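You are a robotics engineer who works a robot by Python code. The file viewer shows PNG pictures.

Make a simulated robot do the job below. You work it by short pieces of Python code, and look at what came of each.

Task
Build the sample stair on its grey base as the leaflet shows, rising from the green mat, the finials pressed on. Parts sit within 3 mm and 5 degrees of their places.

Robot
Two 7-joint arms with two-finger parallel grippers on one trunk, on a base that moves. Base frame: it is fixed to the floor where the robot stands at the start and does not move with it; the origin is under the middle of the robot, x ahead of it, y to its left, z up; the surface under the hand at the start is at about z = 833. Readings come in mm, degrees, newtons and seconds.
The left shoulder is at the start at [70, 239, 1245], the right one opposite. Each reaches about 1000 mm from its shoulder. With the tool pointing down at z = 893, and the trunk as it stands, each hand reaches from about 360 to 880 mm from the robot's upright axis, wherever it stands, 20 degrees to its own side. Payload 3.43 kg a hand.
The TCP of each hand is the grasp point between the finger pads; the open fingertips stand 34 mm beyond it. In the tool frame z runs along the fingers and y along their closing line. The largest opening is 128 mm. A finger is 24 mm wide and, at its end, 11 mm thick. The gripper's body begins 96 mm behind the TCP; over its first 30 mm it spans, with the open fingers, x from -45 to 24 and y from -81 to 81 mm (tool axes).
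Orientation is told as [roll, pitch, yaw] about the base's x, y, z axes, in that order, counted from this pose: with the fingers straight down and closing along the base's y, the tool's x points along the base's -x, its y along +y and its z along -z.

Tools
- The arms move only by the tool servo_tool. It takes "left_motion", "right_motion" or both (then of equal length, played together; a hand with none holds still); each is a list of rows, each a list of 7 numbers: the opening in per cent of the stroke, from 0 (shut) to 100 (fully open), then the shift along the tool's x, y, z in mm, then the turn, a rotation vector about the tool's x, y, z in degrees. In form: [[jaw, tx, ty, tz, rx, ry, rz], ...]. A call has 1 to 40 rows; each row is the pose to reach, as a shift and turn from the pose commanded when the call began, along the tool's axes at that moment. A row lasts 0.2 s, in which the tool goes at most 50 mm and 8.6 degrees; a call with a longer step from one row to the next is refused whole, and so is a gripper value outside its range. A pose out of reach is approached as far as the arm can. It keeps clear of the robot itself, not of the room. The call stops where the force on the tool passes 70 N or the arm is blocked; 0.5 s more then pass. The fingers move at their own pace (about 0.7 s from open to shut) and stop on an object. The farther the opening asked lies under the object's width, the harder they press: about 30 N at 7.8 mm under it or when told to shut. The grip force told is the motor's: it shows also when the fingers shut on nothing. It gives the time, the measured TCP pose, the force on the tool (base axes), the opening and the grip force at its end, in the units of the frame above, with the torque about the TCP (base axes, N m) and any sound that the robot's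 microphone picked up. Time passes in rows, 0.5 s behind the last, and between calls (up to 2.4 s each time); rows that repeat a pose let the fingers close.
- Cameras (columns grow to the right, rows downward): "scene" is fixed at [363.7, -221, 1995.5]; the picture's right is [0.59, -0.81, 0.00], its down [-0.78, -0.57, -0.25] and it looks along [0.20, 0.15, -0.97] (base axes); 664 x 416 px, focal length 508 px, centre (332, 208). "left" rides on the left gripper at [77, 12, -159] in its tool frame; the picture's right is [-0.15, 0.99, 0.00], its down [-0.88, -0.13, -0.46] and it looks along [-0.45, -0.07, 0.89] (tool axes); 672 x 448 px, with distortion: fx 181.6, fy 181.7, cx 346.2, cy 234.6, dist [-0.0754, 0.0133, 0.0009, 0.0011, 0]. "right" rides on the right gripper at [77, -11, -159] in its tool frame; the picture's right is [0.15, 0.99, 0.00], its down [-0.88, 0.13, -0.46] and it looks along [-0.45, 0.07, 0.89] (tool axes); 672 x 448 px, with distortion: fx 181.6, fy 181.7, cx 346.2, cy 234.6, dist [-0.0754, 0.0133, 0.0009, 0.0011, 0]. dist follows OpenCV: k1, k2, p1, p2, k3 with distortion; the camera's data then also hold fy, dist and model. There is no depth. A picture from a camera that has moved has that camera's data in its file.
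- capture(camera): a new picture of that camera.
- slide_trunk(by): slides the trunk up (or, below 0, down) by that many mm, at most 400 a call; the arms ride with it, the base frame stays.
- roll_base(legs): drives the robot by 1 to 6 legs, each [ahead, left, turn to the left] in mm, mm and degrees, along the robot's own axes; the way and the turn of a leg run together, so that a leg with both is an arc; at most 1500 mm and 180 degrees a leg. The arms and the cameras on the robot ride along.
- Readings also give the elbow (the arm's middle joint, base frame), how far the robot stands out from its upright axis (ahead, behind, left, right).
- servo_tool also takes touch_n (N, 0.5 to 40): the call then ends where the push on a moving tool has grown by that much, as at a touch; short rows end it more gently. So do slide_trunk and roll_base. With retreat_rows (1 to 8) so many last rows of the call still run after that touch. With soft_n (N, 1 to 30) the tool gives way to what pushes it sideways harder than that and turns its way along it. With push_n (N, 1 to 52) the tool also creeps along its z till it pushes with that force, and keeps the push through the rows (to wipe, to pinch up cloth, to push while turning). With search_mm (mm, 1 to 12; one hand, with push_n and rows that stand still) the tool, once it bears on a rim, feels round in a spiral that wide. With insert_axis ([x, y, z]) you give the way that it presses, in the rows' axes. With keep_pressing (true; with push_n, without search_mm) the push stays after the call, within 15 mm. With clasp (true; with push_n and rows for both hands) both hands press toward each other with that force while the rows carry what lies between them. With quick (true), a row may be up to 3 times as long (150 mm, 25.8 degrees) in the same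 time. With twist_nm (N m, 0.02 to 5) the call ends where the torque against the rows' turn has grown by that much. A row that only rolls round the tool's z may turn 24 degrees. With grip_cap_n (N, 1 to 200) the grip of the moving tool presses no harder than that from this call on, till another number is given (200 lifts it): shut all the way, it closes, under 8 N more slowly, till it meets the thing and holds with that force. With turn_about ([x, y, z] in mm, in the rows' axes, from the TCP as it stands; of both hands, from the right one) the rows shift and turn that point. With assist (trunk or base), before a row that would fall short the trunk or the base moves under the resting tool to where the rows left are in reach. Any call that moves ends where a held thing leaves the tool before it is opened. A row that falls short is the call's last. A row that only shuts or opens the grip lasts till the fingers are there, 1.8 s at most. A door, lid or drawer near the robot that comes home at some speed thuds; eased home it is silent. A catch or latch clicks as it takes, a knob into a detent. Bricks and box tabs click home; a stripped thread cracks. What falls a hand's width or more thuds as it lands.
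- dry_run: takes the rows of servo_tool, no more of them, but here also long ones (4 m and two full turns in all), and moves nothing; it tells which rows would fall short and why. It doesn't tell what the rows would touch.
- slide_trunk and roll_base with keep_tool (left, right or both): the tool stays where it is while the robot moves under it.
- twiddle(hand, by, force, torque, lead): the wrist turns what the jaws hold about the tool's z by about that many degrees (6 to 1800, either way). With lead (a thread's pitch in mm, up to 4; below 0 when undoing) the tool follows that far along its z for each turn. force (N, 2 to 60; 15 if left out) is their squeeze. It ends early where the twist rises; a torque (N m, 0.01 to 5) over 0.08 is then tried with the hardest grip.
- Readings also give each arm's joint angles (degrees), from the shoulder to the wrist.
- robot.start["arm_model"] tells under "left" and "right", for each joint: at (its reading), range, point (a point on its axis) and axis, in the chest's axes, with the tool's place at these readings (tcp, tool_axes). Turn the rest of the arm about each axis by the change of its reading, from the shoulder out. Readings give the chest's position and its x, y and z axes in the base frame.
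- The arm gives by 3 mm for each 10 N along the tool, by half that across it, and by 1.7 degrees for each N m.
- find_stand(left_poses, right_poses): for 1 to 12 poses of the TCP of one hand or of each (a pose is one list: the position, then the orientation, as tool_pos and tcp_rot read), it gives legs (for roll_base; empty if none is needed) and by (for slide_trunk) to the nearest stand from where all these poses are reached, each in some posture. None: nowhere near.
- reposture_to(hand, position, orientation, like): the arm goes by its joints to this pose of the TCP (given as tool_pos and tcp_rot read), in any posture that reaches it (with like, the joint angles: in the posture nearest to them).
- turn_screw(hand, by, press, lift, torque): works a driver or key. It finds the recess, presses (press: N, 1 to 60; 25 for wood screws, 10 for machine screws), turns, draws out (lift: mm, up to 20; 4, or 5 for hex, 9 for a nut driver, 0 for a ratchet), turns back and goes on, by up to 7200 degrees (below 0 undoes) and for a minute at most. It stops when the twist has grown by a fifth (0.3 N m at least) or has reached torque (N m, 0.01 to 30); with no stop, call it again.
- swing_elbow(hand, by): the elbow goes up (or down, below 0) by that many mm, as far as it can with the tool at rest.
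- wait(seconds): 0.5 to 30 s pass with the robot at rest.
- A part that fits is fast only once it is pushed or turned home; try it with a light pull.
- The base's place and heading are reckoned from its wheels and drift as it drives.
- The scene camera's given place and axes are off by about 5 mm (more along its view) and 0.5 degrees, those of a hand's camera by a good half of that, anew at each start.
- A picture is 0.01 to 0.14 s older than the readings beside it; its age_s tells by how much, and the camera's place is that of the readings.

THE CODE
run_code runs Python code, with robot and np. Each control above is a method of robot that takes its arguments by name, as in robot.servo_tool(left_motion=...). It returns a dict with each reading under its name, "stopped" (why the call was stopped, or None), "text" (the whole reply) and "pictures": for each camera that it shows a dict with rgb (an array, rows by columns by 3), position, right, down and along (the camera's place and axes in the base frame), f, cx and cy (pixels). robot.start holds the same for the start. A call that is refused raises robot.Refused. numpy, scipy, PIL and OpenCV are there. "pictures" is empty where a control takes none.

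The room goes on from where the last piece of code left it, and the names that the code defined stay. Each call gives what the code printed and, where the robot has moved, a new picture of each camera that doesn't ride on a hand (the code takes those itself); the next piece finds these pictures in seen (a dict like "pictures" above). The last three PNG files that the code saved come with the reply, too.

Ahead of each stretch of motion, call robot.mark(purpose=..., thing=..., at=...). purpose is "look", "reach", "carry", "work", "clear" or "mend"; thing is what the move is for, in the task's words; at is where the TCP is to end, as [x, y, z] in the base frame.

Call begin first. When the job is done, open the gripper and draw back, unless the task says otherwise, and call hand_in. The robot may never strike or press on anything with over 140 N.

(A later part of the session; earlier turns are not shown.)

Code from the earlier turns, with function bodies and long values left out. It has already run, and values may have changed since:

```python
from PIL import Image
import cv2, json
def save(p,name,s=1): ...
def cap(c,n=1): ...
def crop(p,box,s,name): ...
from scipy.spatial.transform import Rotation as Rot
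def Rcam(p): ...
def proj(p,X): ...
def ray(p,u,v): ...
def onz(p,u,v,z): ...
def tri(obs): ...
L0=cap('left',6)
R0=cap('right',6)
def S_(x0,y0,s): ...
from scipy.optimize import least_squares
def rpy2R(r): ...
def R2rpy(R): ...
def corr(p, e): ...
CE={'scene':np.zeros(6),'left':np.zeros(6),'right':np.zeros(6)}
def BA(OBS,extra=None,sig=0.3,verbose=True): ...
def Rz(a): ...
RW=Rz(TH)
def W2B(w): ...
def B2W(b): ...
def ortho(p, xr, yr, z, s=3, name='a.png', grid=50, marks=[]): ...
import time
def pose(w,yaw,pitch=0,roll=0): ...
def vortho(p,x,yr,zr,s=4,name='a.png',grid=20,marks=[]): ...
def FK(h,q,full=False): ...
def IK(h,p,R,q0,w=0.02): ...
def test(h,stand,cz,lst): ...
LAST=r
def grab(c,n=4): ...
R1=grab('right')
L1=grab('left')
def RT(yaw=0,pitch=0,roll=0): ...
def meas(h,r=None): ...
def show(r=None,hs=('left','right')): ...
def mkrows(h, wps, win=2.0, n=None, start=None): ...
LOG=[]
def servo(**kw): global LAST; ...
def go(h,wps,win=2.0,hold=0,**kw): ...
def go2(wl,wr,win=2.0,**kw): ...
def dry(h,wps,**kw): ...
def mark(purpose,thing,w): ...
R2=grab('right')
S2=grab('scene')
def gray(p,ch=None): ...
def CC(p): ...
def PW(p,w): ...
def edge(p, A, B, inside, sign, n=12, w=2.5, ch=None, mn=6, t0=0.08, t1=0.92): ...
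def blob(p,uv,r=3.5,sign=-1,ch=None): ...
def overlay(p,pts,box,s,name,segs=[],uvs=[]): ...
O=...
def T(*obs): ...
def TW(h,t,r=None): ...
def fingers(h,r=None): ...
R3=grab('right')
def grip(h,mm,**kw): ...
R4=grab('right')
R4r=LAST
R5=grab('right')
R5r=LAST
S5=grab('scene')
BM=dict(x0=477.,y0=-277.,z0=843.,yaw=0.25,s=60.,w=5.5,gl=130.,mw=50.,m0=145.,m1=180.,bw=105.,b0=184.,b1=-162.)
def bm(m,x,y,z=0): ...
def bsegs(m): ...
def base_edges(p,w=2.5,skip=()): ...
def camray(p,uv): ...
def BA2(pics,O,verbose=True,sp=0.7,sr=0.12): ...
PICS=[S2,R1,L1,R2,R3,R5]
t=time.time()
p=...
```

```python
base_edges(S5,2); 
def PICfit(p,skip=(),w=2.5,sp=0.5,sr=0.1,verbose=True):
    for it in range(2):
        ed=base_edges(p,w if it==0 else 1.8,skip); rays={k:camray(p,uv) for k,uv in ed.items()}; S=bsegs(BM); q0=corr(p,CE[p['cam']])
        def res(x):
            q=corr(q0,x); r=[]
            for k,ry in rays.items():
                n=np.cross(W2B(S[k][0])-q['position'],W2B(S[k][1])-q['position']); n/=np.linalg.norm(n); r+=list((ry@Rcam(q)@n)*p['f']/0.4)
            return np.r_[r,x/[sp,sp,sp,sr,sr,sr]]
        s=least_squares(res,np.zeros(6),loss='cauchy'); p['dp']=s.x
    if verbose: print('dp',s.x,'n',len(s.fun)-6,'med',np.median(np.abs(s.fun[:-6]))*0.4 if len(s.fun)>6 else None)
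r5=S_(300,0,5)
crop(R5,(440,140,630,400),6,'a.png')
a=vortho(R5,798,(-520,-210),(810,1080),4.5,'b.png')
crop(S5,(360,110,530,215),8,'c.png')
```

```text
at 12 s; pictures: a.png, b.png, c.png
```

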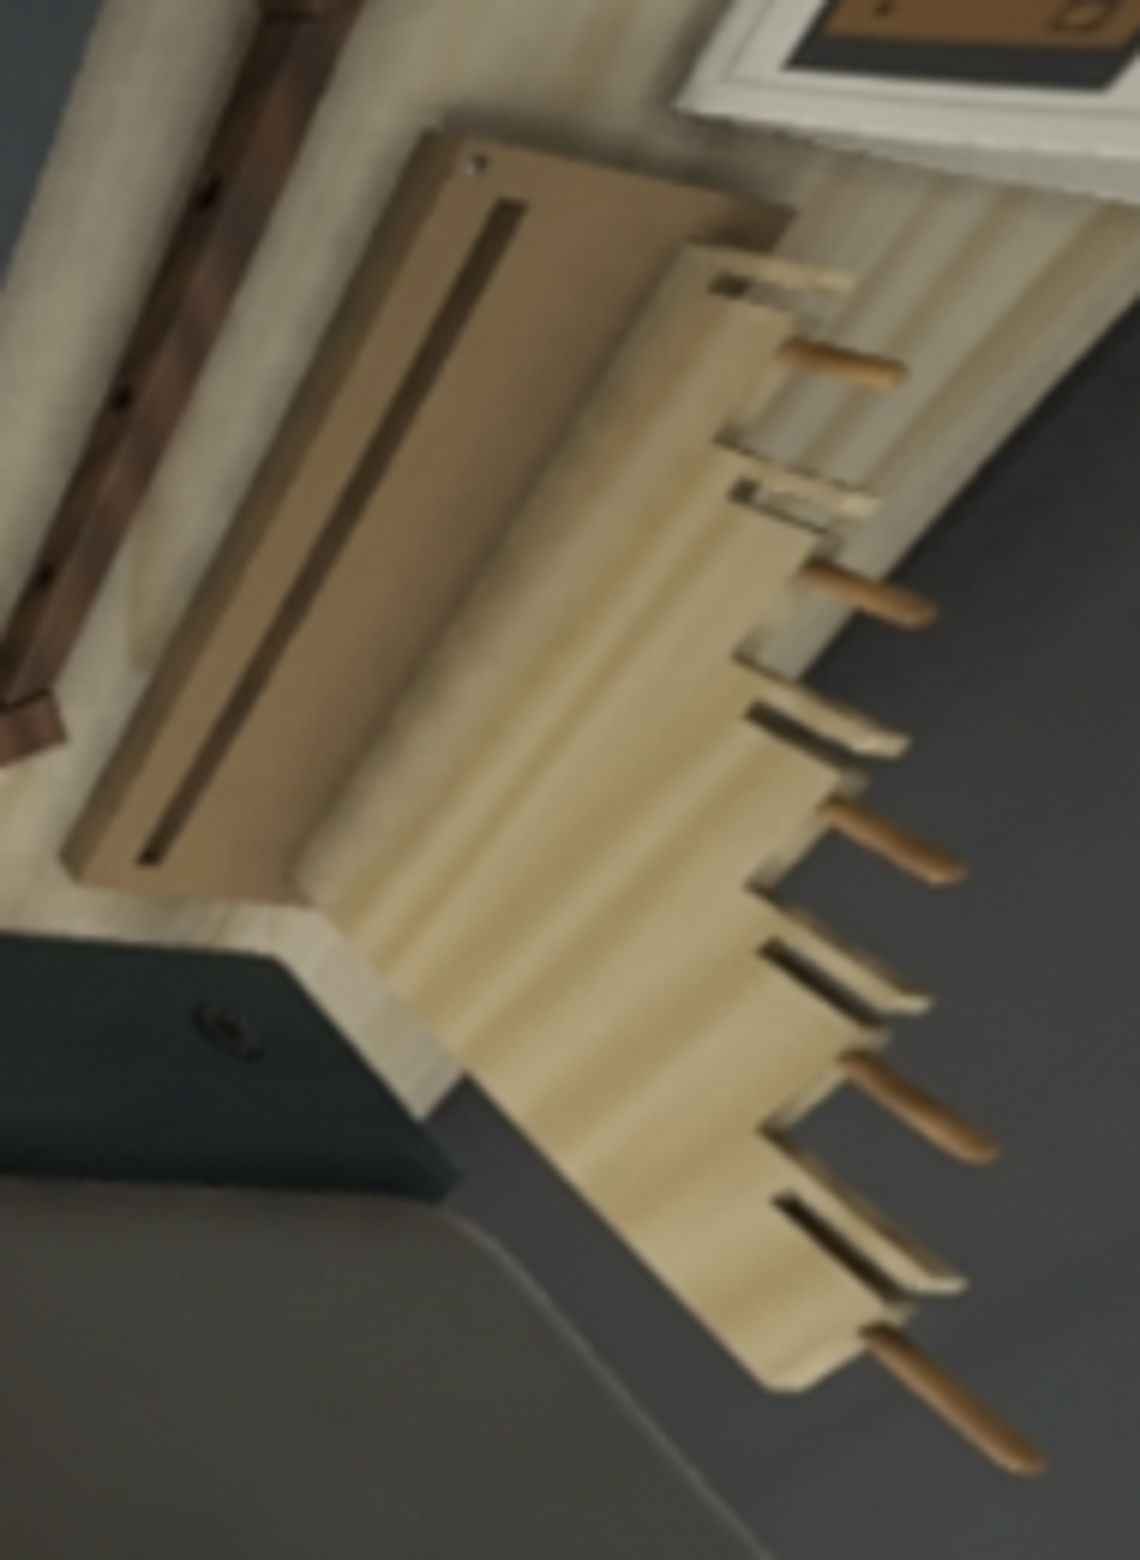

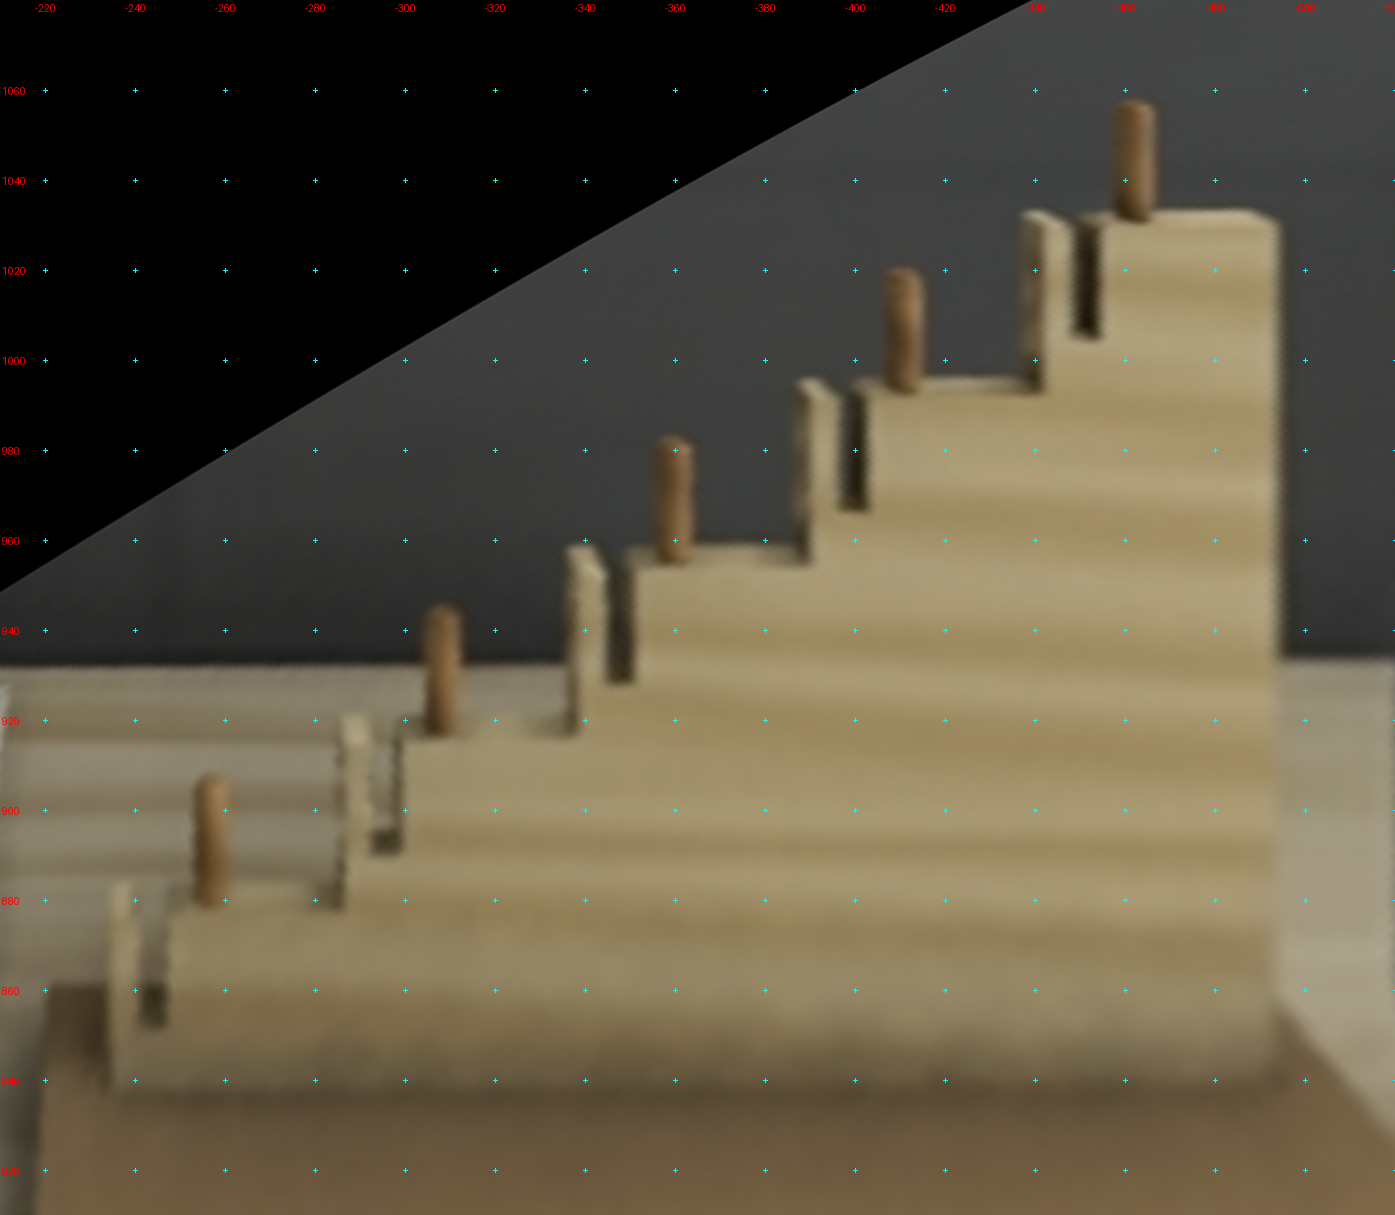

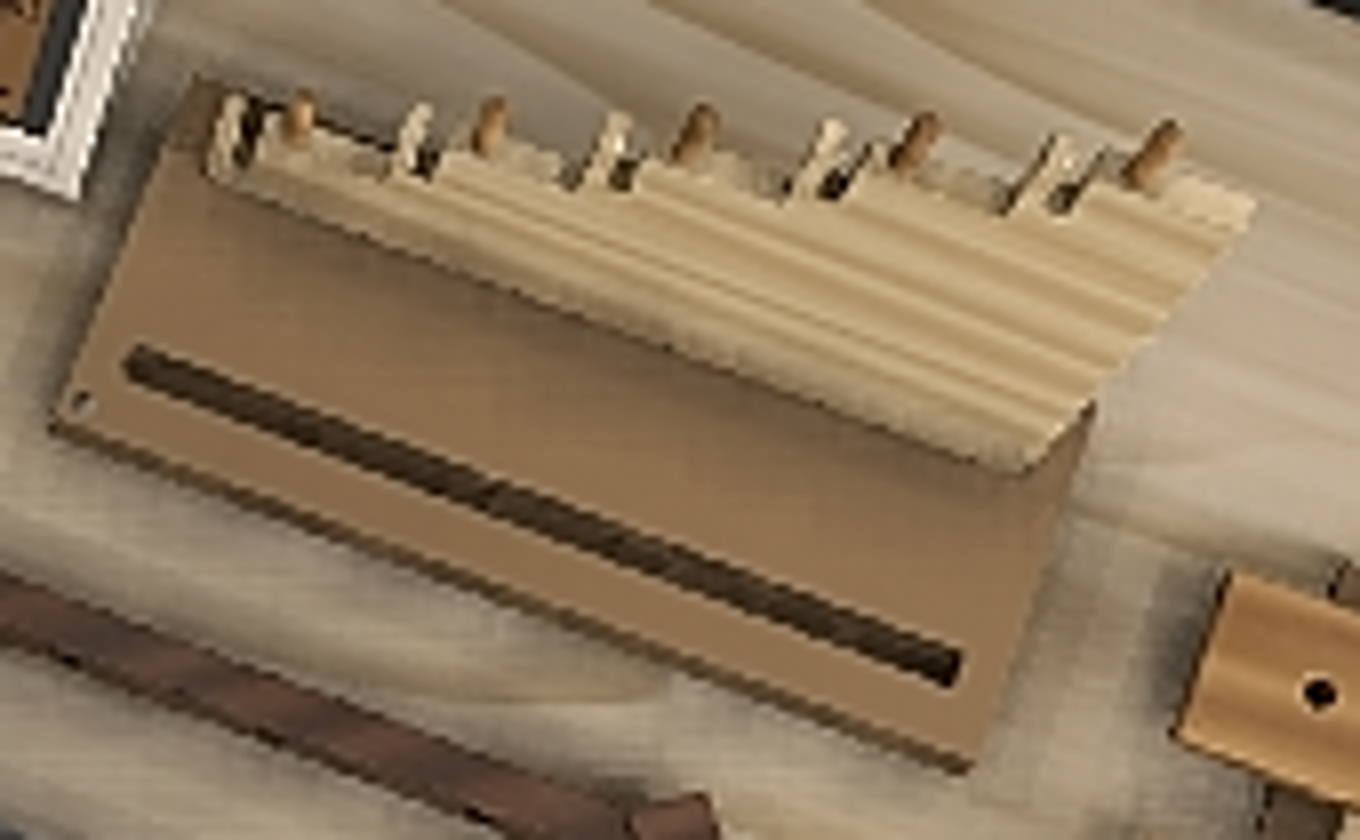

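```python
ra5=S_(440,140,6); s5=S_(360,110,8)
for a,b in [((499,199),(120,374)),((529,204),(136,344)),((135,862),(950,690)),((160,865),(966,655)),((475,164),(82,403))]:
    print(*T((R5,*ra5(*a)),(S5,*s5(*b))))
def hit(p,uv,axis,val):
    q=CC(p); o=B2W(q['position']); d=B2W(ray(q,*uv)); return o+d*(val-o[axis])/d[axis]
zr=839
for p in (R5,S5):
    for nm,(A,B,ins) in dict(e0=((728,-235,zr),(738,-235,zr),(0,-1,0)),e1=((728,-494,zr),(738,-494,zr),(0,1,0))).items():
        uv=edge(p,A,B,ins,-1,n=3,t0=.4,t1=.6); print(nm,np.mean([hit(p,u,2,zr) for u in uv],0))
    for nm,(A,B,ins) in dict(a=((727,-235,zr),(728,-494,zr),(1,0,0)),b=((738,-235,zr),(739,-494,zr),(-1,0,0))).items():
        uv=edge(p,A,B,ins,-1,n=8); print(nm,np.array([hit(p,u,2,zr) for u in uv])[:,0])
# in-hand: dowel tips of the held stringer
for p,r in ((R4,R4r),(R5,R5r)):
    pt,Rt=meas('right',r); dz=pt[2]-meas('right',R4r)[0][2]
    for k in range(3):
        g=pt+np.array([732-733.2,-256.7-52*k+402.9,0]); g[2]=883+38*k+dz
        uv,pk=blob(p,PW(p,g),r=5,sign=1,ch=(1,-1,0)); print(k,uv,(hit(p,uv,2,g[2])-pt)@Rt)
```

```text
[ 725.5  -234.31  840.75] [ 0.1 -0.2  0.1  0.1]
[ 736.52 -234.55  840.09] [-0.1  0.2 -0.2 -0.1]
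[ 725.78 -493.78  840.96] [-0.3  0.1 -0.1 -0.3]
[ 738.21 -494.92  839.82] [-0.4  0.1 -0.2 -0.3]
[ 713.   -226.81  839.88] [ 0.  -0.1  0.1  0. ]
e0 [ 732.65 -233.99  839.  ]
e1 [ 733.85 -496.05  839.  ]
a [726.86 727.1  727.31 727.38 727.88 728.12 728.2  728.54]
b [738.17 738.37 738.58 738.89 739.31 739.28 739.57 739.71]
e0 [ 733.02 -234.25  839.  ]
e1 [ 733.04 -495.24  839.  ]
a [725.41 725.69 725.76 725.71 726.05 725.88 726.47 726.47]
b [737.17 737.03 737.49 736.88 737.79 738.01 738.12 737.84]
0 [364.75  74.94] [144.77  -2.34  82.4 ]
1 [358.29 124.87] [93.07 -2.5  44.4 ]
2 [350.9  185.71] [41.22 -2.31  6.4 ]
0 [364.99  74.66] [144.6   -1.52  82.15]
1 [359.31 124.53] [93.27 -1.06 44.24]
2 [351.62 185.73] [41.49 -1.25  6.33]
at 12 s; pictures: none, as the robot has not moved
```

```python
PICfit(R5,skip=('gna','gnb','gn0','gn1','bn'))
pt,Rt=meas('right',R5r); dz=pt[2]-965.7
segs=[]
for k in range(3):
    z=878.3+38*k+dz; y0=pt[1]+168.5-52*k
    A=(pt[0]+5,y0-27,z); B=(pt[0]+5,y0-45,z); segs.append((A,B))
    uv=edge(R5,A,B,(-1,0,0),1,n=5,w=3); h_=np.array([hit(R5,u,2,z) for u in uv]); print('right edge',k,h_.mean(0),h_[:,0].std(),(h_.mean(0)-pt)@Rt)
    A=(pt[0]-4,y0,z); B=(pt[0]+4,y0,z)
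    if k==0:
        uv=edge(R5,A,B,(0,-1,0),1,n=3,w=3,t0=.3,t1=.7); h_=np.array([hit(R5,u,2,z) for u in uv]); print('front',h_.mean(0),(h_.mean(0)-pt)@Rt)
zb=825+dz
A=(pt[0]-5,pt[1]+160,zb);B=(pt[0]-5,pt[1]+20,zb); segs.append((A,B))
uv=edge(R5,A,B,(1,0,0),1,n=8,w=3); print(np.array([hit(R5,u,2,zb) for u in uv]))
print(pt,R2rpy(Rt),'groove',bm(BM,-BM['s'],130),bm(BM,-BM['s'],-130))
overlay(R5,[],(320,35,400,260),6.5,'a.png',segs=segs+fingers('right',R5r))
overlay(S5,[],(270,235,430,325),8,'b.png',segs=[(A,B),((pt[0]-5,pt[1]+168.5,zb),(pt[0]-5,pt[1]-91.5,zb))]+[s[:2] for k,s in bsegs(BM).items() if k[:2]=='gn'])
```

```text
dp [-0.    0.03 -0.23  0.    0.01  0.01] n 51 med 0.043858298831178706
right edge 0 [ 421.68 -184.95  916.5 ] 0.0634963245659128 [132.61   3.71  87.16]
front [ 418.68 -150.02  916.5 ] [167.55   0.84  87.11]
right edge 1 [ 422.08 -236.91  954.5 ] 0.02641068048436066 [80.58  3.8  49.25]
right edge 2 [ 422.37 -286.99  992.5 ] 0.07889901130753228 [30.44  3.79 11.33]
[[ 411.96 -168.66  863.2 ]
 [ 412.2  -185.45  863.2 ]
 [ 411.33 -202.26  863.2 ]
 [ 411.8  -219.05  863.2 ]
 [ 411.66 -235.85  863.2 ]
 [ 411.59 -252.64  863.2 ]
 [ 411.77 -269.43  863.2 ]
 [ 412.21 -286.23  863.2 ]]
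[ 418.73 -317.42 1003.9 ] [ -0.2  -0.1 -89.8] groove [ 416.47 -146.54  844.3 ] [ 417.79 -406.53  844.3 ]
at 12 s; pictures: a.png, b.png
```

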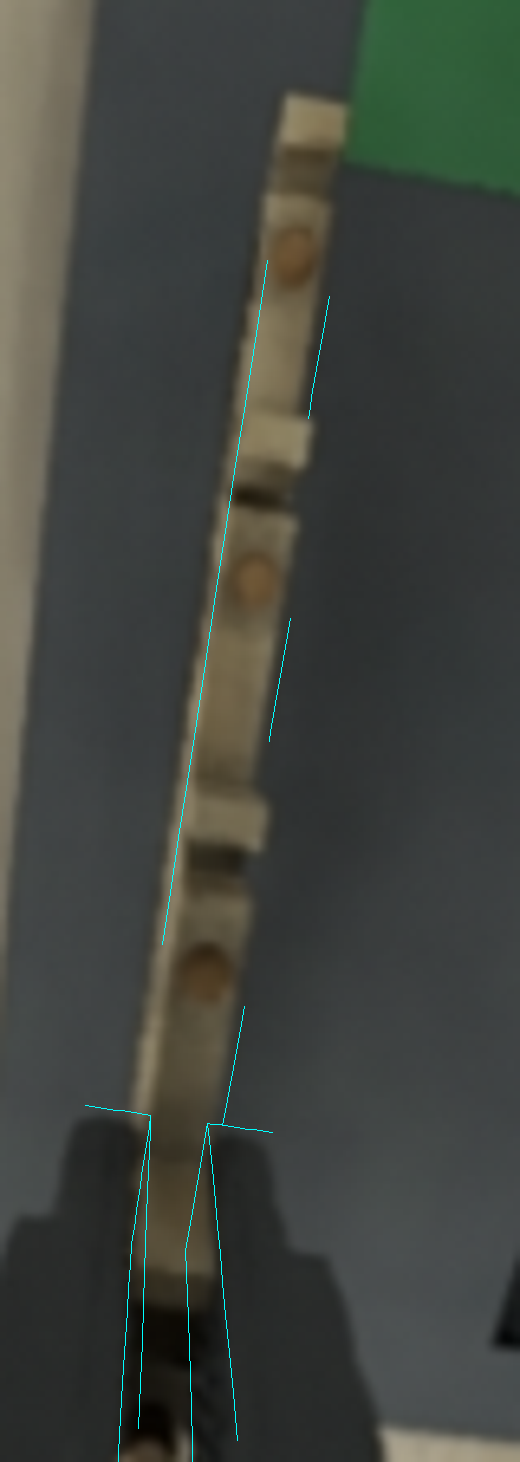

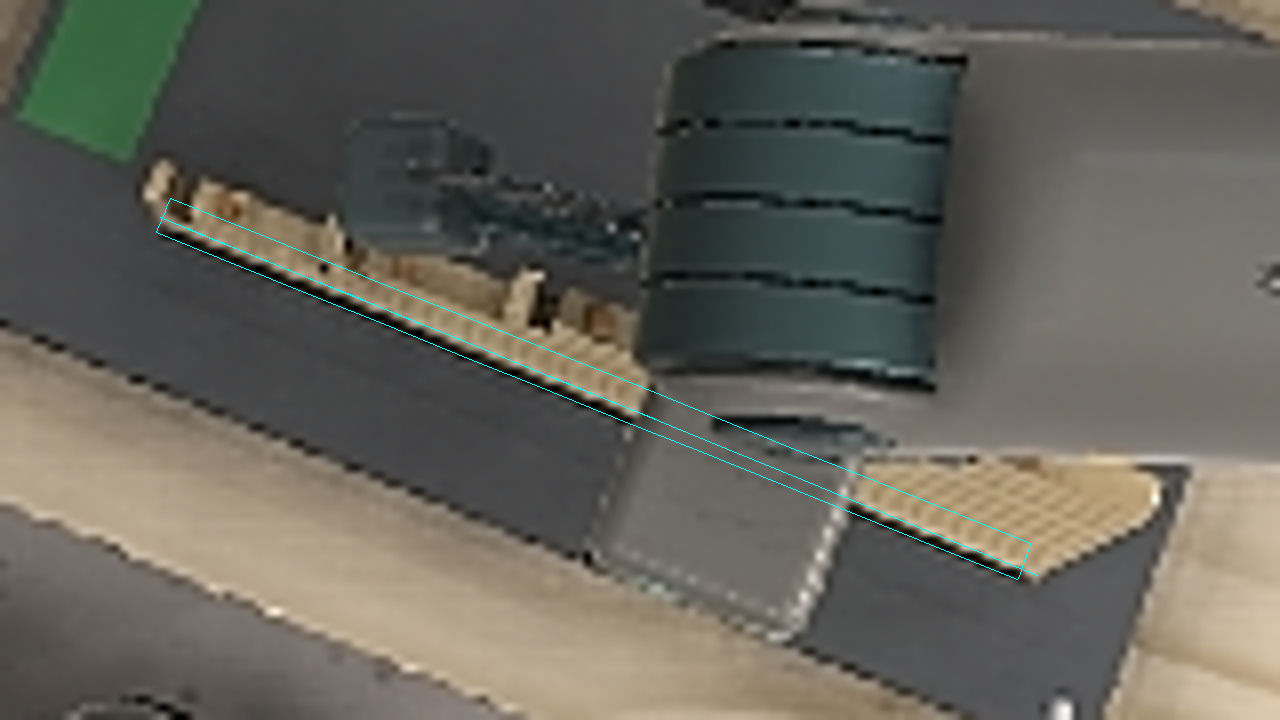

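```python
p,R=meas('right'); tgt=np.array([418.8,-314.9,0]); Rv=RT(-89.72)
go('right',[(tgt+[0,0,992],Rv,0,5),(tgt+[0,0,962],None,0,2.5)],win=1,touch_n=6)
R6=grab('right'); R6r=LAST; crop(R6,(280,0,520,300),4,'a.png')
```

```text
right W [ 417.47 -315.45  973.9 ] [ -0.1   0.8 -89.4] F [-1.16  1.12 -0.9 ] T [0.23 0.1  0.  ] w 9.7 g 29.9 q [ 112.   21. -121.  133.  -90.   59.   17.]
stopped: stopped in row 13 (right hand): the force on the tool changed by as much as was asked; the commanded pose now lies on the row's line, as far along as the tool got | t 14.6 | chest z 1245.0
  > right joints allow a turn about the tool's z of: [150.0, -180.0]
  > stopped in row 13 (right hand): the force on the tool changed by as much as was asked; the commanded pose now lies on the row's line, as far along as the tool got
at 15 s; pictures: scene, a.png
```

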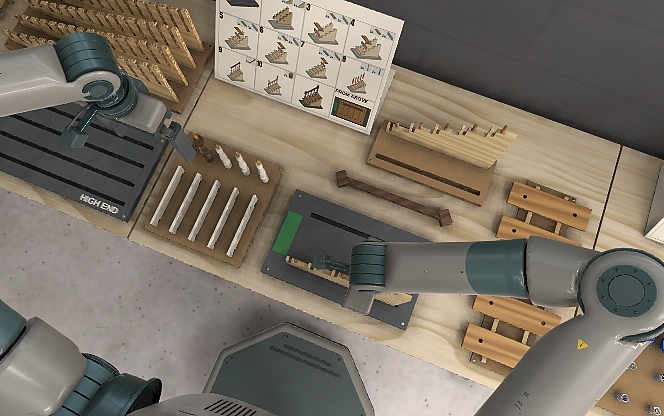

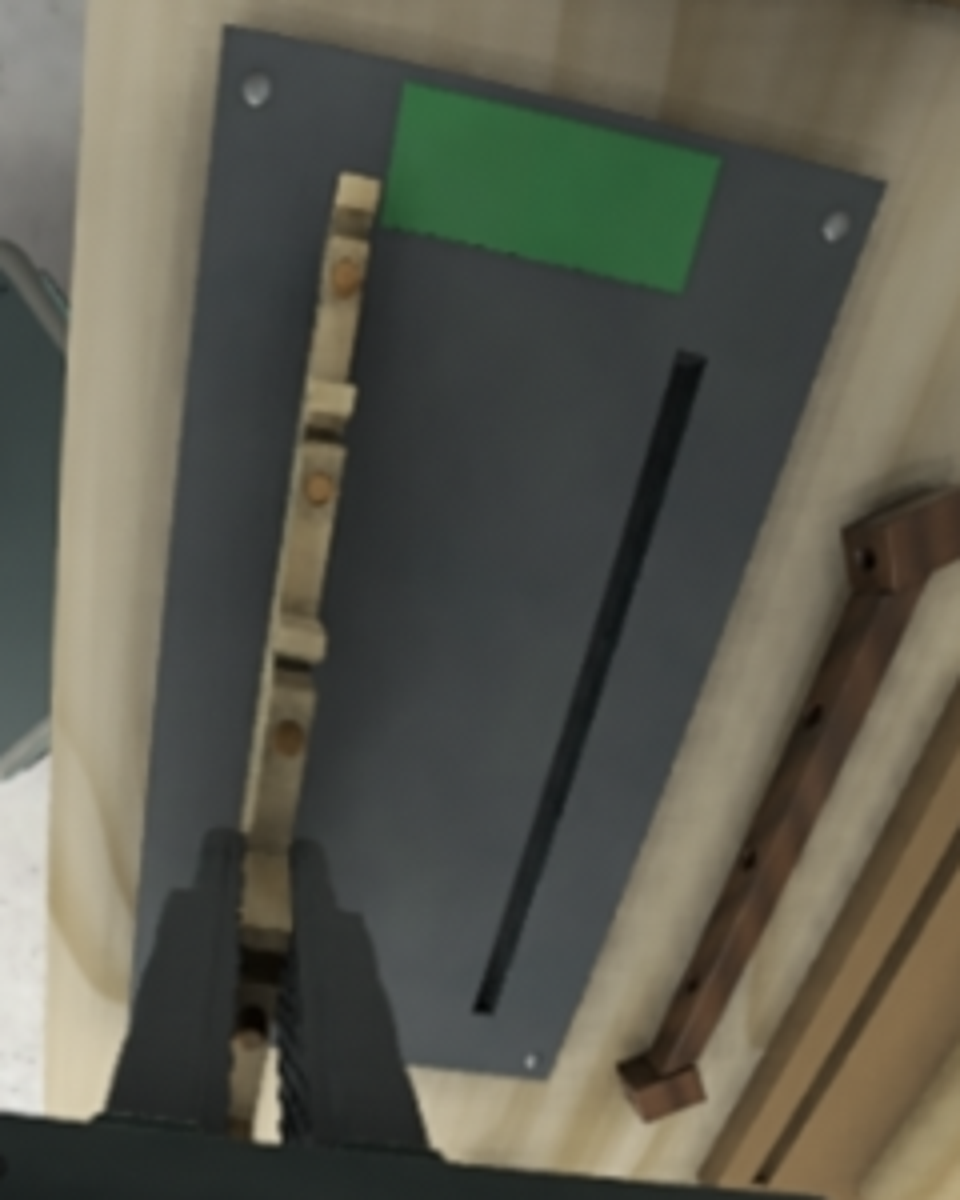

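```python
PICfit(R6,skip=('gna','gnb','gn0','gn1','bn'),sp=1,sr=.3)
def stringer_in_hand(p,r,zt,xf=168.5):
    # zt: tool z of step 1's top
    pt,Rt=meas('right',r)
    def toolhit(u,z):
        q=CC(p); o=(B2W(q['position'])-pt)@Rt; d=B2W(ray(q,*u))@Rt; return o+d*(z-o[2])/d[2]
    for k in range(3):
        z=zt-38*k; x0=xf-52*k
        uv=edge(p,TW('right',(x0-27,4,z),r),TW('right',(x0-45,4,z),r),(-1,0,0),1,n=5,w=3); h_=np.mean([toolhit(u,z) for u in uv],0); print('right edge',k,h_,TW('right',h_,r))
    uv=edge(p,TW('right',(xf,-5,zt),r),TW('right',(xf,3,zt),r),(0,-1,0),1,n=3,w=3,t0=.3,t1=.7); h_=np.mean([toolhit(u,zt) for u in uv],0); print('front',h_,TW('right',h_,r))
stringer_in_hand(R5,R5r,87.2); stringer_in_hand(R6,R6r,87.2)
S6=grab('scene')
overlay(S6,[],(270,235,430,325),8,'b.png',segs=[s[:2] for k,s in bsegs(BM).items() if k[:2]=='gn'])
crop(S6,(270,235,430,325),8,'c.png')
print(LAST['text'])
```

```text
dp [0.26 0.21 0.45 0.01 0.   0.09] n 54 med 0.06742283697751256
right edge 0 [132.5    3.73  87.2 ] [ 421.69 -185.06  916.46]
right edge 1 [80.5  3.8 49.2] [ 422.08 -236.99  954.55]
right edge 2 [30.4   3.78 11.2 ] [ 422.36 -287.03  992.63]
front [167.58  -1.04  87.2 ] [ 416.8  -149.99  916.41]
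right edge 0 [134.42   5.51  87.2 ] [ 421.41 -179.77  888.58]
right edge 1 [80.5  5.3 49.2] [ 421.84 -234.22  925.82]
right edge 2 [28.47  4.93 11.2 ] [ 422.08 -286.77  963.09]
numpy/_core/fromnumeric.py:3860: RuntimeWarning: Mean of empty slice.
  return _methods._mean(a, axis=axis, dtype=dtype,
numpy/_core/_methods.py:144: RuntimeWarning: invalid value encountered in scalar divide
  ret = ret.dtype.type(ret / rcount)
Traceback (most recent call last):
  File "code24", line 12, in <module>
    stringer_in_hand(R5,R5r,87.2); stringer_in_hand(R6,R6r,87.2)
                                   ~~~~~~~~~~~~~~~~^^^^^^^^^^^^^
  File "code24", line 11, in stringer_in_hand
    uv=edge(p,TW('right',(xf,-5,zt),r),TW('right',(xf,3,zt),r),(0,-1,0),1,n=3,w=3,t0=.3,t1=.7); h_=np.mean([toolhit(u,zt) for u in uv],0); print('front',h_,TW('right',h_,r))
                                                                                                                                                            ~~^^^^^^^^^^^^^^
  File "code15", line 10, in TW
    p,R=meas(h,r); return p+np.asarray(t,float)@R.T
                            ~~~~~~~~~~~~~~~~~~~^~~~
ValueError: matmul: Input operand 0 does not have enough dimensions (has 0, gufunc core with signature (n?,k),(k,m?)->(n?,m?) requires 1)
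at 15 s; pictures: none, as the robot has not moved
```

```python
S6=grab('scene')
def side(ims,name):
    W_=sum(i.width for i in ims); H_=max(i.height for i in ims); o=Image.new('RGB',(W_,H_)); x=0
    for i in ims: o.paste(i,(x,0)); x+=i.width
    o.save(name)
def stack(ims,name):
    W_=max(i.width for i in ims); H_=sum(i.height for i in ims); o=Image.new('RGB',(W_,H_)); y=0
    for i in ims: o.paste(i,(0,y)); y+=i.height
    o.save(name)
side([overlay(p,[],(325,35,395,290),5.5,None) for p in (R4,R5,R6)],'a.png')
gs=[s[:2] for k,s in bsegs(BM).items() if k[:2]=='gn']
stack([overlay(S6,[],(270,240,430,320),9,None,segs=gs),overlay(S6,[],(270,240,430,320),9,None)],'b.png')
print(LAST['text'])
```

```text
t: 14.6
left_tool_pos: [448.3, 247.6, 1152.3]
left_tcp_rot: [-0.2, 0.2, 14.5]
left_force: [-0.1, 0.1, 0.1]
left_ft_torque: [0.03, 0.0, 0.01]
left_gripper_width: 128.2
left_grasp_force: 0.1
left_joint angles: [-27.4, 127.9, 29.9, 118.1, 118.6, -72.3, 42.4]
left_elbow: [142.1, 370.3, 1477.9]
right_tool_pos: [482.1, -203.4, 973.9]
right_tcp_rot: [-0.1, 0.8, -75.2]
right_force: [-1.4, 0.8, -0.9]
right_ft_torque: [0.2, 0.15, 0.0]
right_gripper_width: 9.7
right_grasp_force: 29.9
right_joint angles: [111.6, 20.8, -120.8, 133.4, -90.5, 59.3, 17.0]
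right_elbow: [604.2, -471.1, 1379.4]
right joints allow a turn about the tool's z of: [150.0, -180.0]
trunk travel left (down, up): [-725.0, 215.0]
robot x, y, heading: [71.0, -233.3, 14.5]
stands out: [543.0, 299.0, 657.0, 446.0]
chest position: [73.0, -231.2, 1245.0]
chest axes: [[0.9682, 0.2503, -0.0035], [-0.2503, 0.9682, -0.0011], [0.0031, 0.0019, 1.0]]
stopped in row 13 (right hand): the force on the tool changed by as much as was asked; the commanded pose now lies on the row's line, as far along as the tool got
at 15 s; pictures: a.png, b.png
```

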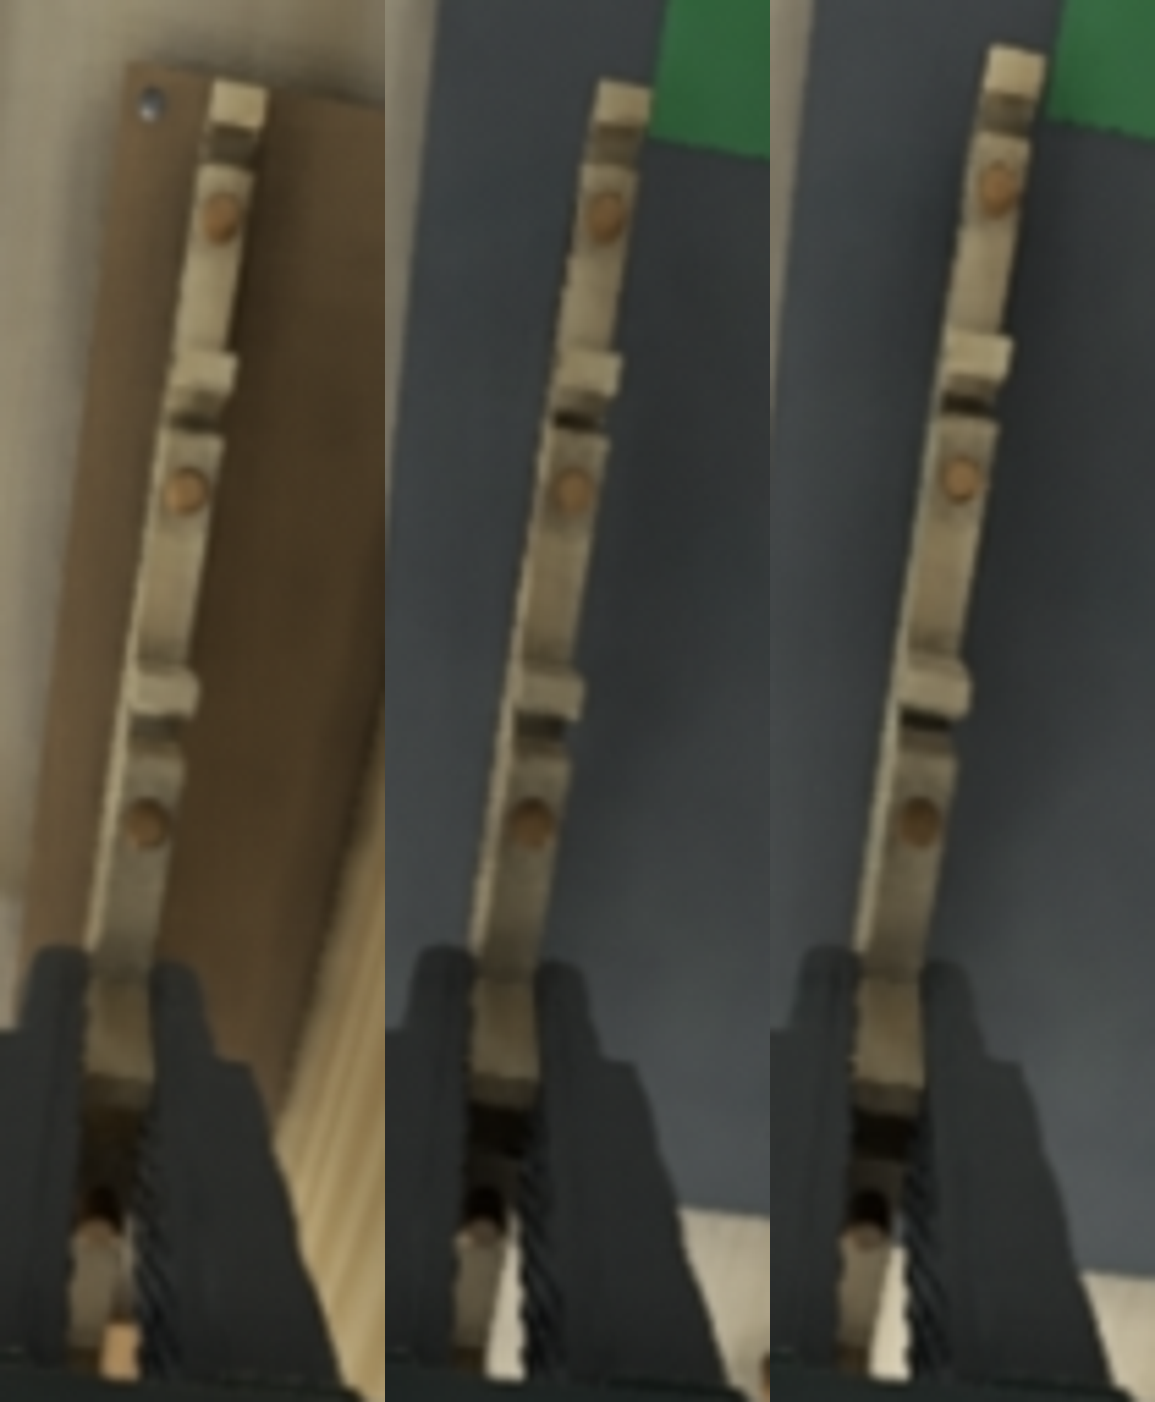

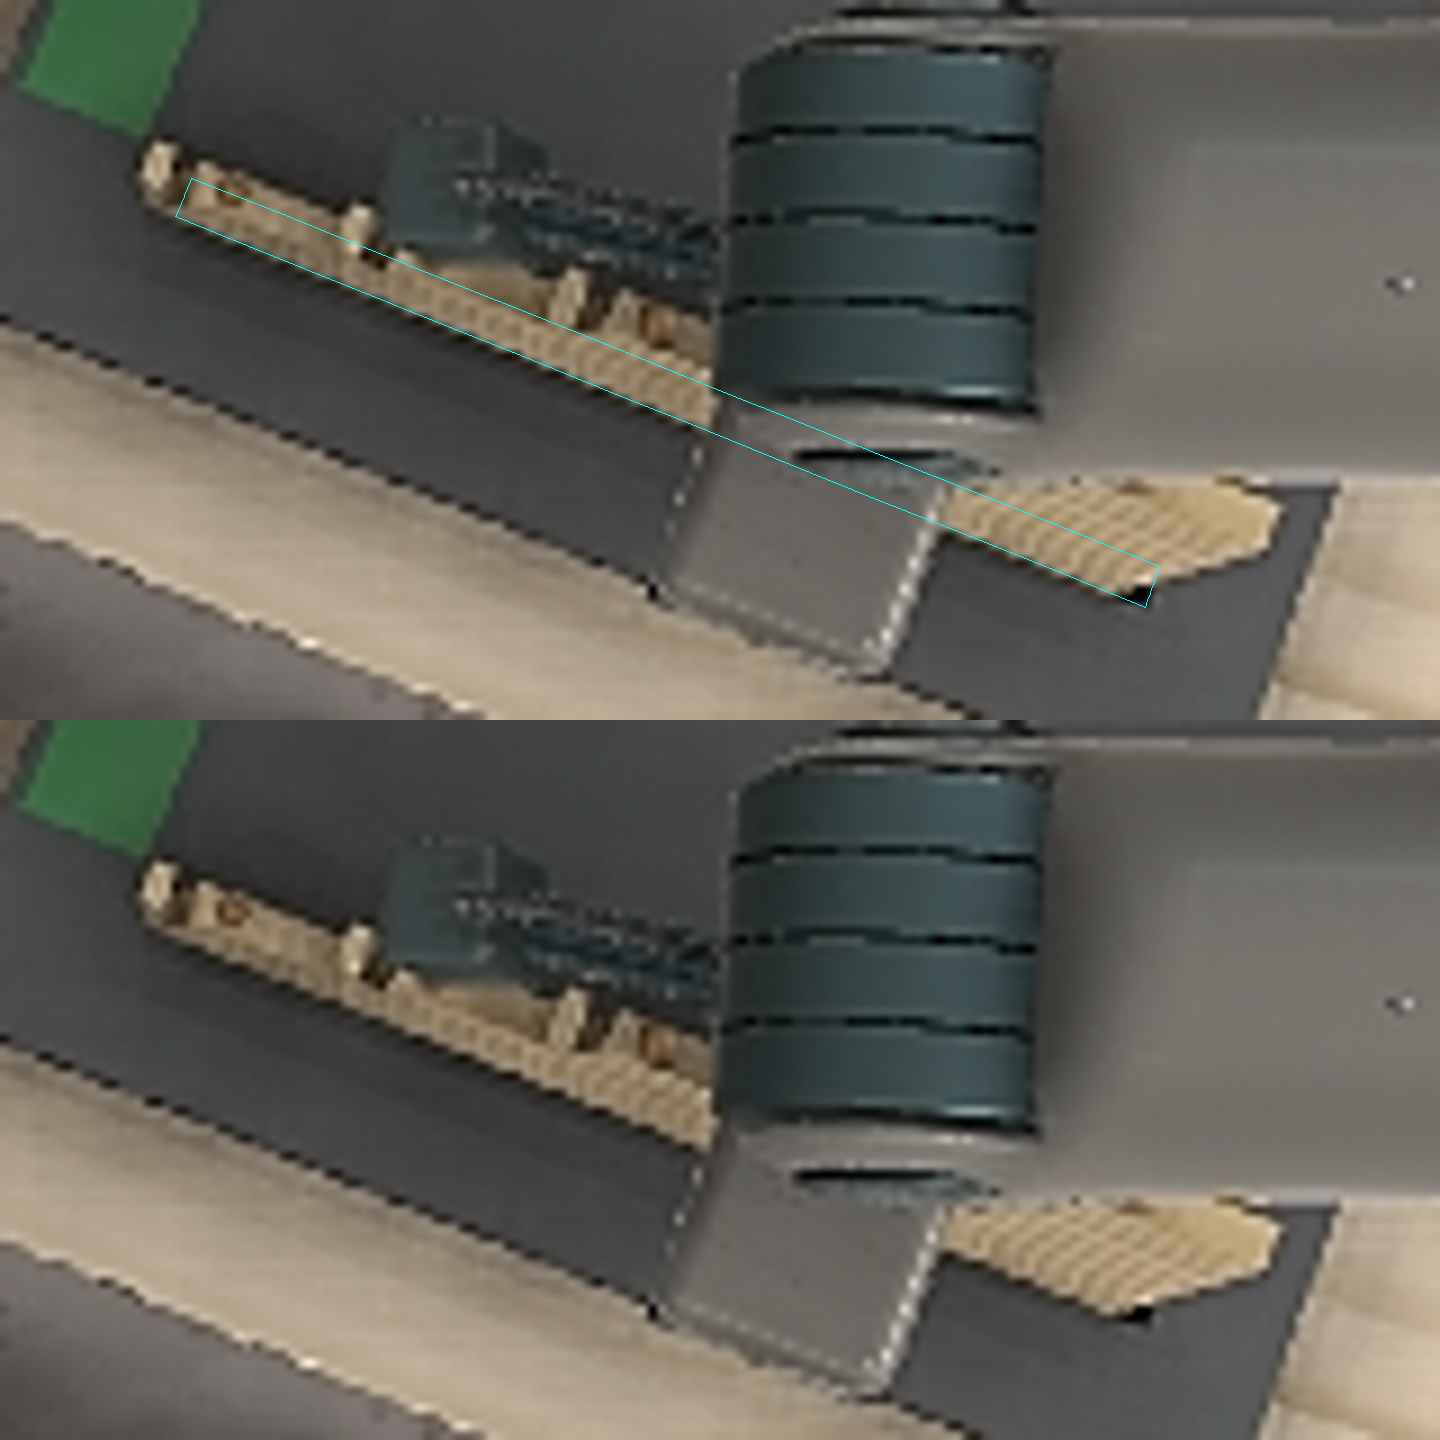

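```python
def mount(p,r,h):
    pt=np.array(r[h+'_tool_pos']); Rt=rpy2R(r[h+'_tcp_rot'])
    return (p['position']-pt)@Rt, Rcam(p)@Rt
ms=[mount(R0,robot.start,'right'),mount(R2,LOG[0],'right'),mount(R3,LOG[1],'right'),mount(R4,R4r,'right'),mount(R5,R5r,'right'),mount(R6,R6r,'right')]
for t_,M in ms: print(t_,np.round(Rot.from_matrix(M).as_euler('zyx',degrees=True),2))
print(mount(L0,robot.start,'left'))
print(robot.capture(camera='right').keys())
```

```text
[  79.02  -11.08 -160.52] [-81.63  -0.06  26.94]
[  76.7   -11.1  -158.99] [-81.58   0.2   26.93]
[  77.43  -12.99 -159.46] [-81.49   0.08  27.15]
[  76.48  -12.65 -159.98] [-81.43   0.01  27.2 ]
[  75.71  -11.81 -157.99] [-81.54   0.05  27.02]
[  78.35  -11.61 -158.9 ] [-81.53  -0.08  27.2 ]
(array([  76.56,   10.97, -158.9 ]), array([[-0.15,  0.99,  0.  ],
       [-0.88, -0.13, -0.46],
       [-0.45, -0.07,  0.89]]))
dict_keys(['stopped', 'text', 'taken', 'pictures'])
at 15 s; pictures: none, as the robot has not moved
```

```python
L2=grab('left',4); print(L1['position'],L2['position'],np.degrees(Rot.from_matrix(Rcam(L1)@Rcam(L2).T).as_rotvec()))
print(np.array([l['left_tool_pos']+l['left_tcp_rot'] for l in LOG]))
print(np.array([l['chest position']+l['robot x, y, heading'] for l in LOG]))
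PICfit(L2,skip=('gna','gnb','gn0','gn1','gf1','b1'),sp=1,sr=.3); print(L1['dp'])
for p in (R0,R1,R2,R3,R4,R5,R6): print(np.round(Rcam(p),4).ravel())
save(L2,'a.png',2)
```

```text
[ 372.6  236.7 1311.5] [ 372.3  239.8 1310.8] [-0.03 -0.05 -0.01]
[[ 448.3  247.4 1152.4   -0.2    0.2   14.5]
 [ 448.3  247.4 1152.4   -0.2    0.2   14.5]
 [ 448.5  247.4 1152.3   -0.2    0.2   14.5]
 [ 448.4  247.6 1152.4   -0.2    0.2   14.5]
 [ 448.3  247.6 1152.3   -0.2    0.2   14.5]]
[[  74.8 -231.5 1242.7   71.  -233.3   14.5]
 [  73.9 -231.5 1244.8   71.1 -233.3   14.5]
 [  74.  -231.6 1244.8   71.1 -233.3   14.5]
 [  73.  -231.1 1245.    71.  -233.3   14.5]
 [  73.  -231.2 1245.    71.  -233.3   14.5]]
dp [-0.36 -0.11  0.1   0.05 -0.16 -0.1 ] n 58 med 0.07828989108991213
[ 0.05  0.17 -0.05 -0.01 -0.01 -0.04]
[-0.15  0.99 -0.    0.88  0.13  0.45  0.45  0.07 -0.89]
[-0.39  0.92 -0.    0.82  0.35  0.45  0.42  0.17 -0.89]
[ 0.92  0.38  0.    0.34 -0.83  0.45  0.17 -0.42 -0.89]
[ 0.92  0.39 -0.    0.35 -0.82  0.46  0.17 -0.42 -0.89]
[ 0.92  0.39 -0.    0.35 -0.82  0.46  0.18 -0.42 -0.89]
[ 0.92  0.39 -0.    0.35 -0.82  0.46  0.17 -0.42 -0.89]
[ 0.92  0.4   0.    0.35 -0.82  0.44  0.18 -0.41 -0.9 ]
at 15 s; pictures: a.png
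```

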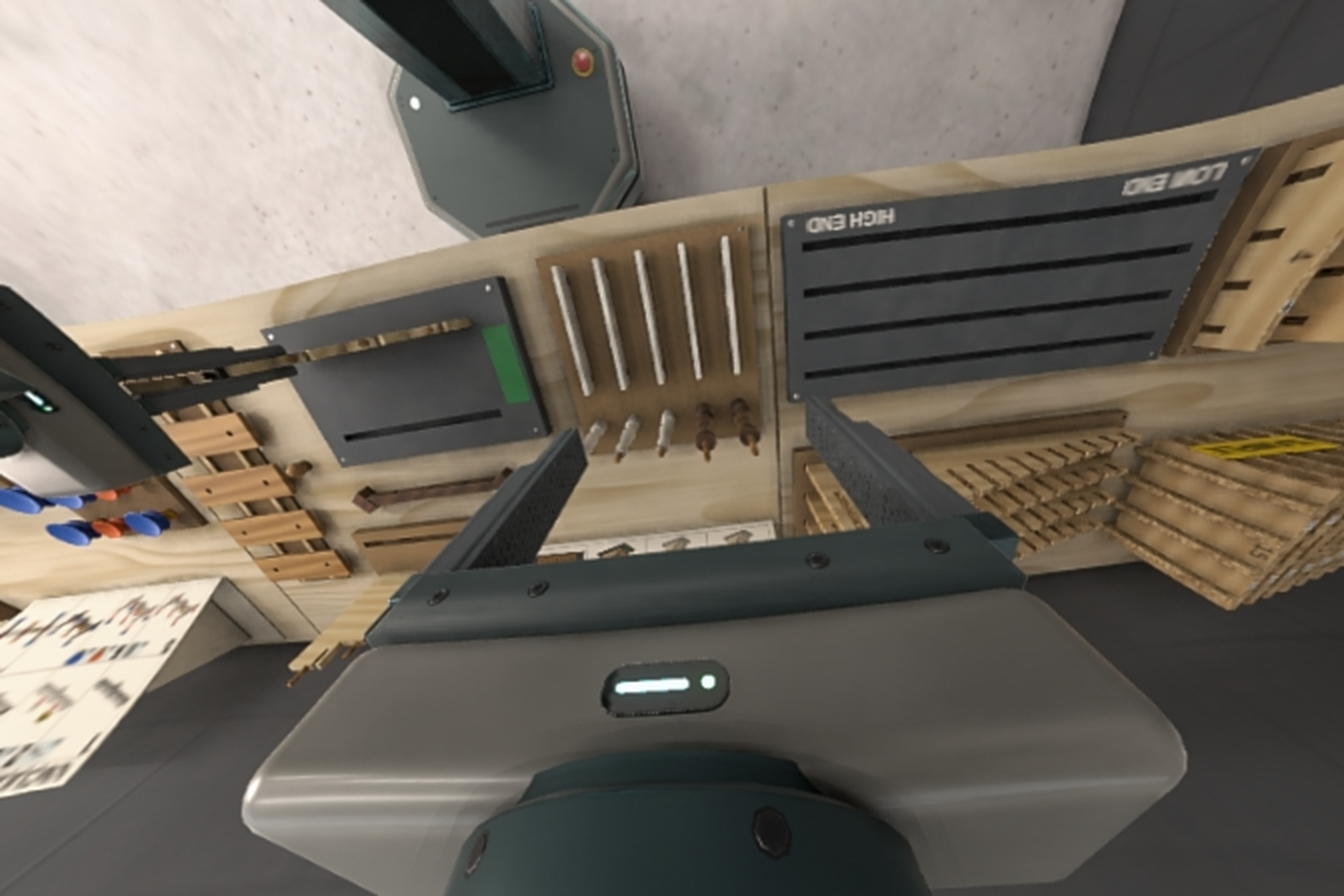

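```python
MOUNT={'right':(np.array([77.2,-11.5,-159.2]),Rot.from_euler('zyx',[-81.53,0.03,27.07],degrees=True).as_matrix())}
Mr=MOUNT['right'][1]; Ml=np.diag([-1.,1,1])@Mr@np.diag([1.,-1,1]); print(Ml)
MOUNT['left']=(np.array([77.2,11.5,-159.2]),Ml)
def tcp_from(p,use_dp=True):
    # tool pose (W) from a hand picture, with its fitted pose correction
    t_,M=MOUNT[p['cam']]; q=corr(p,p['dp'] if use_dp and 'dp' in p else np.zeros(6))
    Rt=Rcam(q).T@M
    return B2W(q['position']-Rt@t_), RW.T@Rt
def toolcam(p):
    t_,M=MOUNT[p['cam']]; q=dict(p); q['position']=t_; q['right'],q['down'],q['along']=M
    return corr(q,CE[p['cam']])
def track(p,q,uv,hw=6,sr=10):
    a=cv2.resize(p['rgb'],None,fx=5,fy=5,interpolation=cv2.INTER_CUBIC); b=cv2.resize(q['rgb'],None,fx=5,fy=5,interpolation=cv2.INTER_CUBIC)
    u,v=int(uv[0]*5),int(uv[1]*5); h=hw*5; s=sr*5
    m=cv2.matchTemplate(b[v-h-s:v+h+s,u-h-s:u+h+s],a[v-h:v+h,u-h:u+h],cv2.TM_CCOEFF_NORMED); _,mx,_,loc=cv2.minMaxLoc(m)
    return (np.array(loc)-s)/5,mx
tc=toolcam(R5)
F=np.array([(164,-1.2,87.2),(145.5,-1.2,82),(112,-1.2,49.2),(93.5,-1.2,44),(60,-1.2,11.2),(41.5,-1.2,6),(6,-1.2,-26.8)])
def pivotfit(p,q,F):
    sh=[track(p,q,proj(tc,f),5,9) for f in F]; print([(s.tolist(),round(m,2)) for s,m in sh])
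    def mv(x,F): return (F-[0,0,10])@Rot.from_euler('y',x[0],degrees=True).as_matrix().T+[x[1],0,10+x[2]]
    s=least_squares(lambda x:np.r_[((proj(tc,mv(x,F))-proj(tc,F))[:,1]-[s[0][1] for s in sh])/0.2,x[1:]/.6],[0,0,0]); print(s.x,s.fun)
    return lambda G:mv(s.x,np.array(G,float))
mv=pivotfit(R5,R6,F)
for p in (R5,R6): print(tcp_from(p)[0],R2rpy(tcp_from(p)[1]))
pt,Rt=tcp_from(R6)
for zb in (138,140): print(pt+mv([(167.8,-1.2,zb),(167.8-259.3,-1.2,zb)])@Rt.T)
print(bm(BM,-BM['s'],129.8),bm(BM,-BM['s'],-129.8))
```

```text
[[-0.15  0.99 -0.  ]
 [-0.88 -0.13 -0.46]
 [-0.45 -0.07  0.89]]
[([1.0, -5.6], 0.98), ([0.8, -4.6], 0.94), ([0.2, -2.6], 0.97), ([0.6, -2.4], 0.77), ([-0.2, -0.8], 0.97), ([0.2, 0.2], 0.94), ([0.0, 1.2], 0.99)]
[ 1.69  0.59 -0.67] [-0.1  -0.1  -1.16  1.52  2.01 -1.14 -0.87  0.99 -1.12]
[ 418.35 -318.7  1002.85] [ -0.21  -0.05 -89.82]
[ 418.04 -314.91  973.46] [  0.07   0.71 -89.48]
[[ 415.43 -141.21  843.28]
 [ 417.78 -400.27  832.42]]
[[ 415.43 -141.13  841.28]
 [ 417.78 -400.19  830.42]]
[ 416.47 -146.74  844.3 ] [ 417.79 -406.33  844.3 ]
at 15 s; pictures: none, as the robot has not moved
```

```python
def Rax(ax,a): return Rot.from_euler(ax,a,degrees=True).as_matrix()
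def rel(h,steps,Rc=None,win=1,hold=0,**kw):
    # steps: (shift W, extra rotation W or None, jaw, mm per row), relative to the commanded pose
    Rc=meas(h)[1] if Rc is None else Rc
    wps=[(np.array(s[0],float),None if s[1] is None else s[1]@Rc,s[2],s[3]) for s in steps]
    rows=mkrows(h,wps,win,start=(np.zeros(3),Rc)); rows+=[rows[-1]]*hold
    r=servo(**{h+'_motion':rows},**kw); show(r,(h,)); return r
mark('mend','near stringer (short dowels)',[418.5,-316.5,968])
rel('right',[((0,-1,2.5),None,0,2),((0,-5.8,3),None,0,2),((0,-1.9,0.3),Rax('x',-1.7),0,1.6),((0,-1.9,-12),None,0,2)],Rc=RT(-89.72),touch_n=8)
R7=grab('right'); R7r=LAST; S7=grab('scene'); PICfit(R7,skip=('gna','gnb','gn0','gn1','bn'),sp=1,sr=.2)
mv=pivotfit(R5,R7,F); pt,Rt=tcp_from(R7); print(pt,R2rpy(Rt)); print(pt+mv([(167.8,-1.2,138),(167.8-259.3,-1.2,138)])@Rt.T)
stack([overlay(S7,[],(270,240,430,320),9,None,segs=gs),overlay(S7,[],(270,240,430,320),9,None)],'b.png')
```

```text
right W [ 418.44 -316.11  971.5 ] [  0.1  -1.9 -89.5] F [-0.82  1.65 -0.3 ] T [ 0.11  0.04 -0.05] w 9.7 g 29.7 q [ 111.   19. -121.  133.  -90.   61.   18.]
stopped: stopped in row 13 (right hand): the force on the tool changed by as much as was asked; the commanded pose now lies on the row's line, as far along as the tool got | t 17.7 | chest z 1244.9
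  > right joints allow a turn about the tool's z of: [150.0, -190.0]
  > stopped in row 13 (right hand): the force on the tool changed by as much as was asked; the commanded pose now lies on the row's line, as far along as the tool got
dp [ 0.02  0.17  0.71  0.01 -0.1   0.13] n 52 med 0.04217334573378439
[([1.0, -5.2], 0.99), ([1.0, -4.6], 0.92), ([0.2, -2.2], 0.96), ([0.6, -2.6], 0.71), ([-0.2, -0.4], 0.97), ([0.2, 0.2], 0.94), ([0.0, 1.0], 0.99)]
[ 1.72  0.48 -0.27] [-0.91  0.93 -2.2   3.28  0.48 -0.95 -0.34  0.79 -0.46]
[ 418.27 -316.33  969.61] [  0.07  -1.96 -89.65]
[[ 416.2  -148.94  831.17]
 [ 417.81 -408.23  832.26]]
at 18 s; pictures: scene, b.png
```

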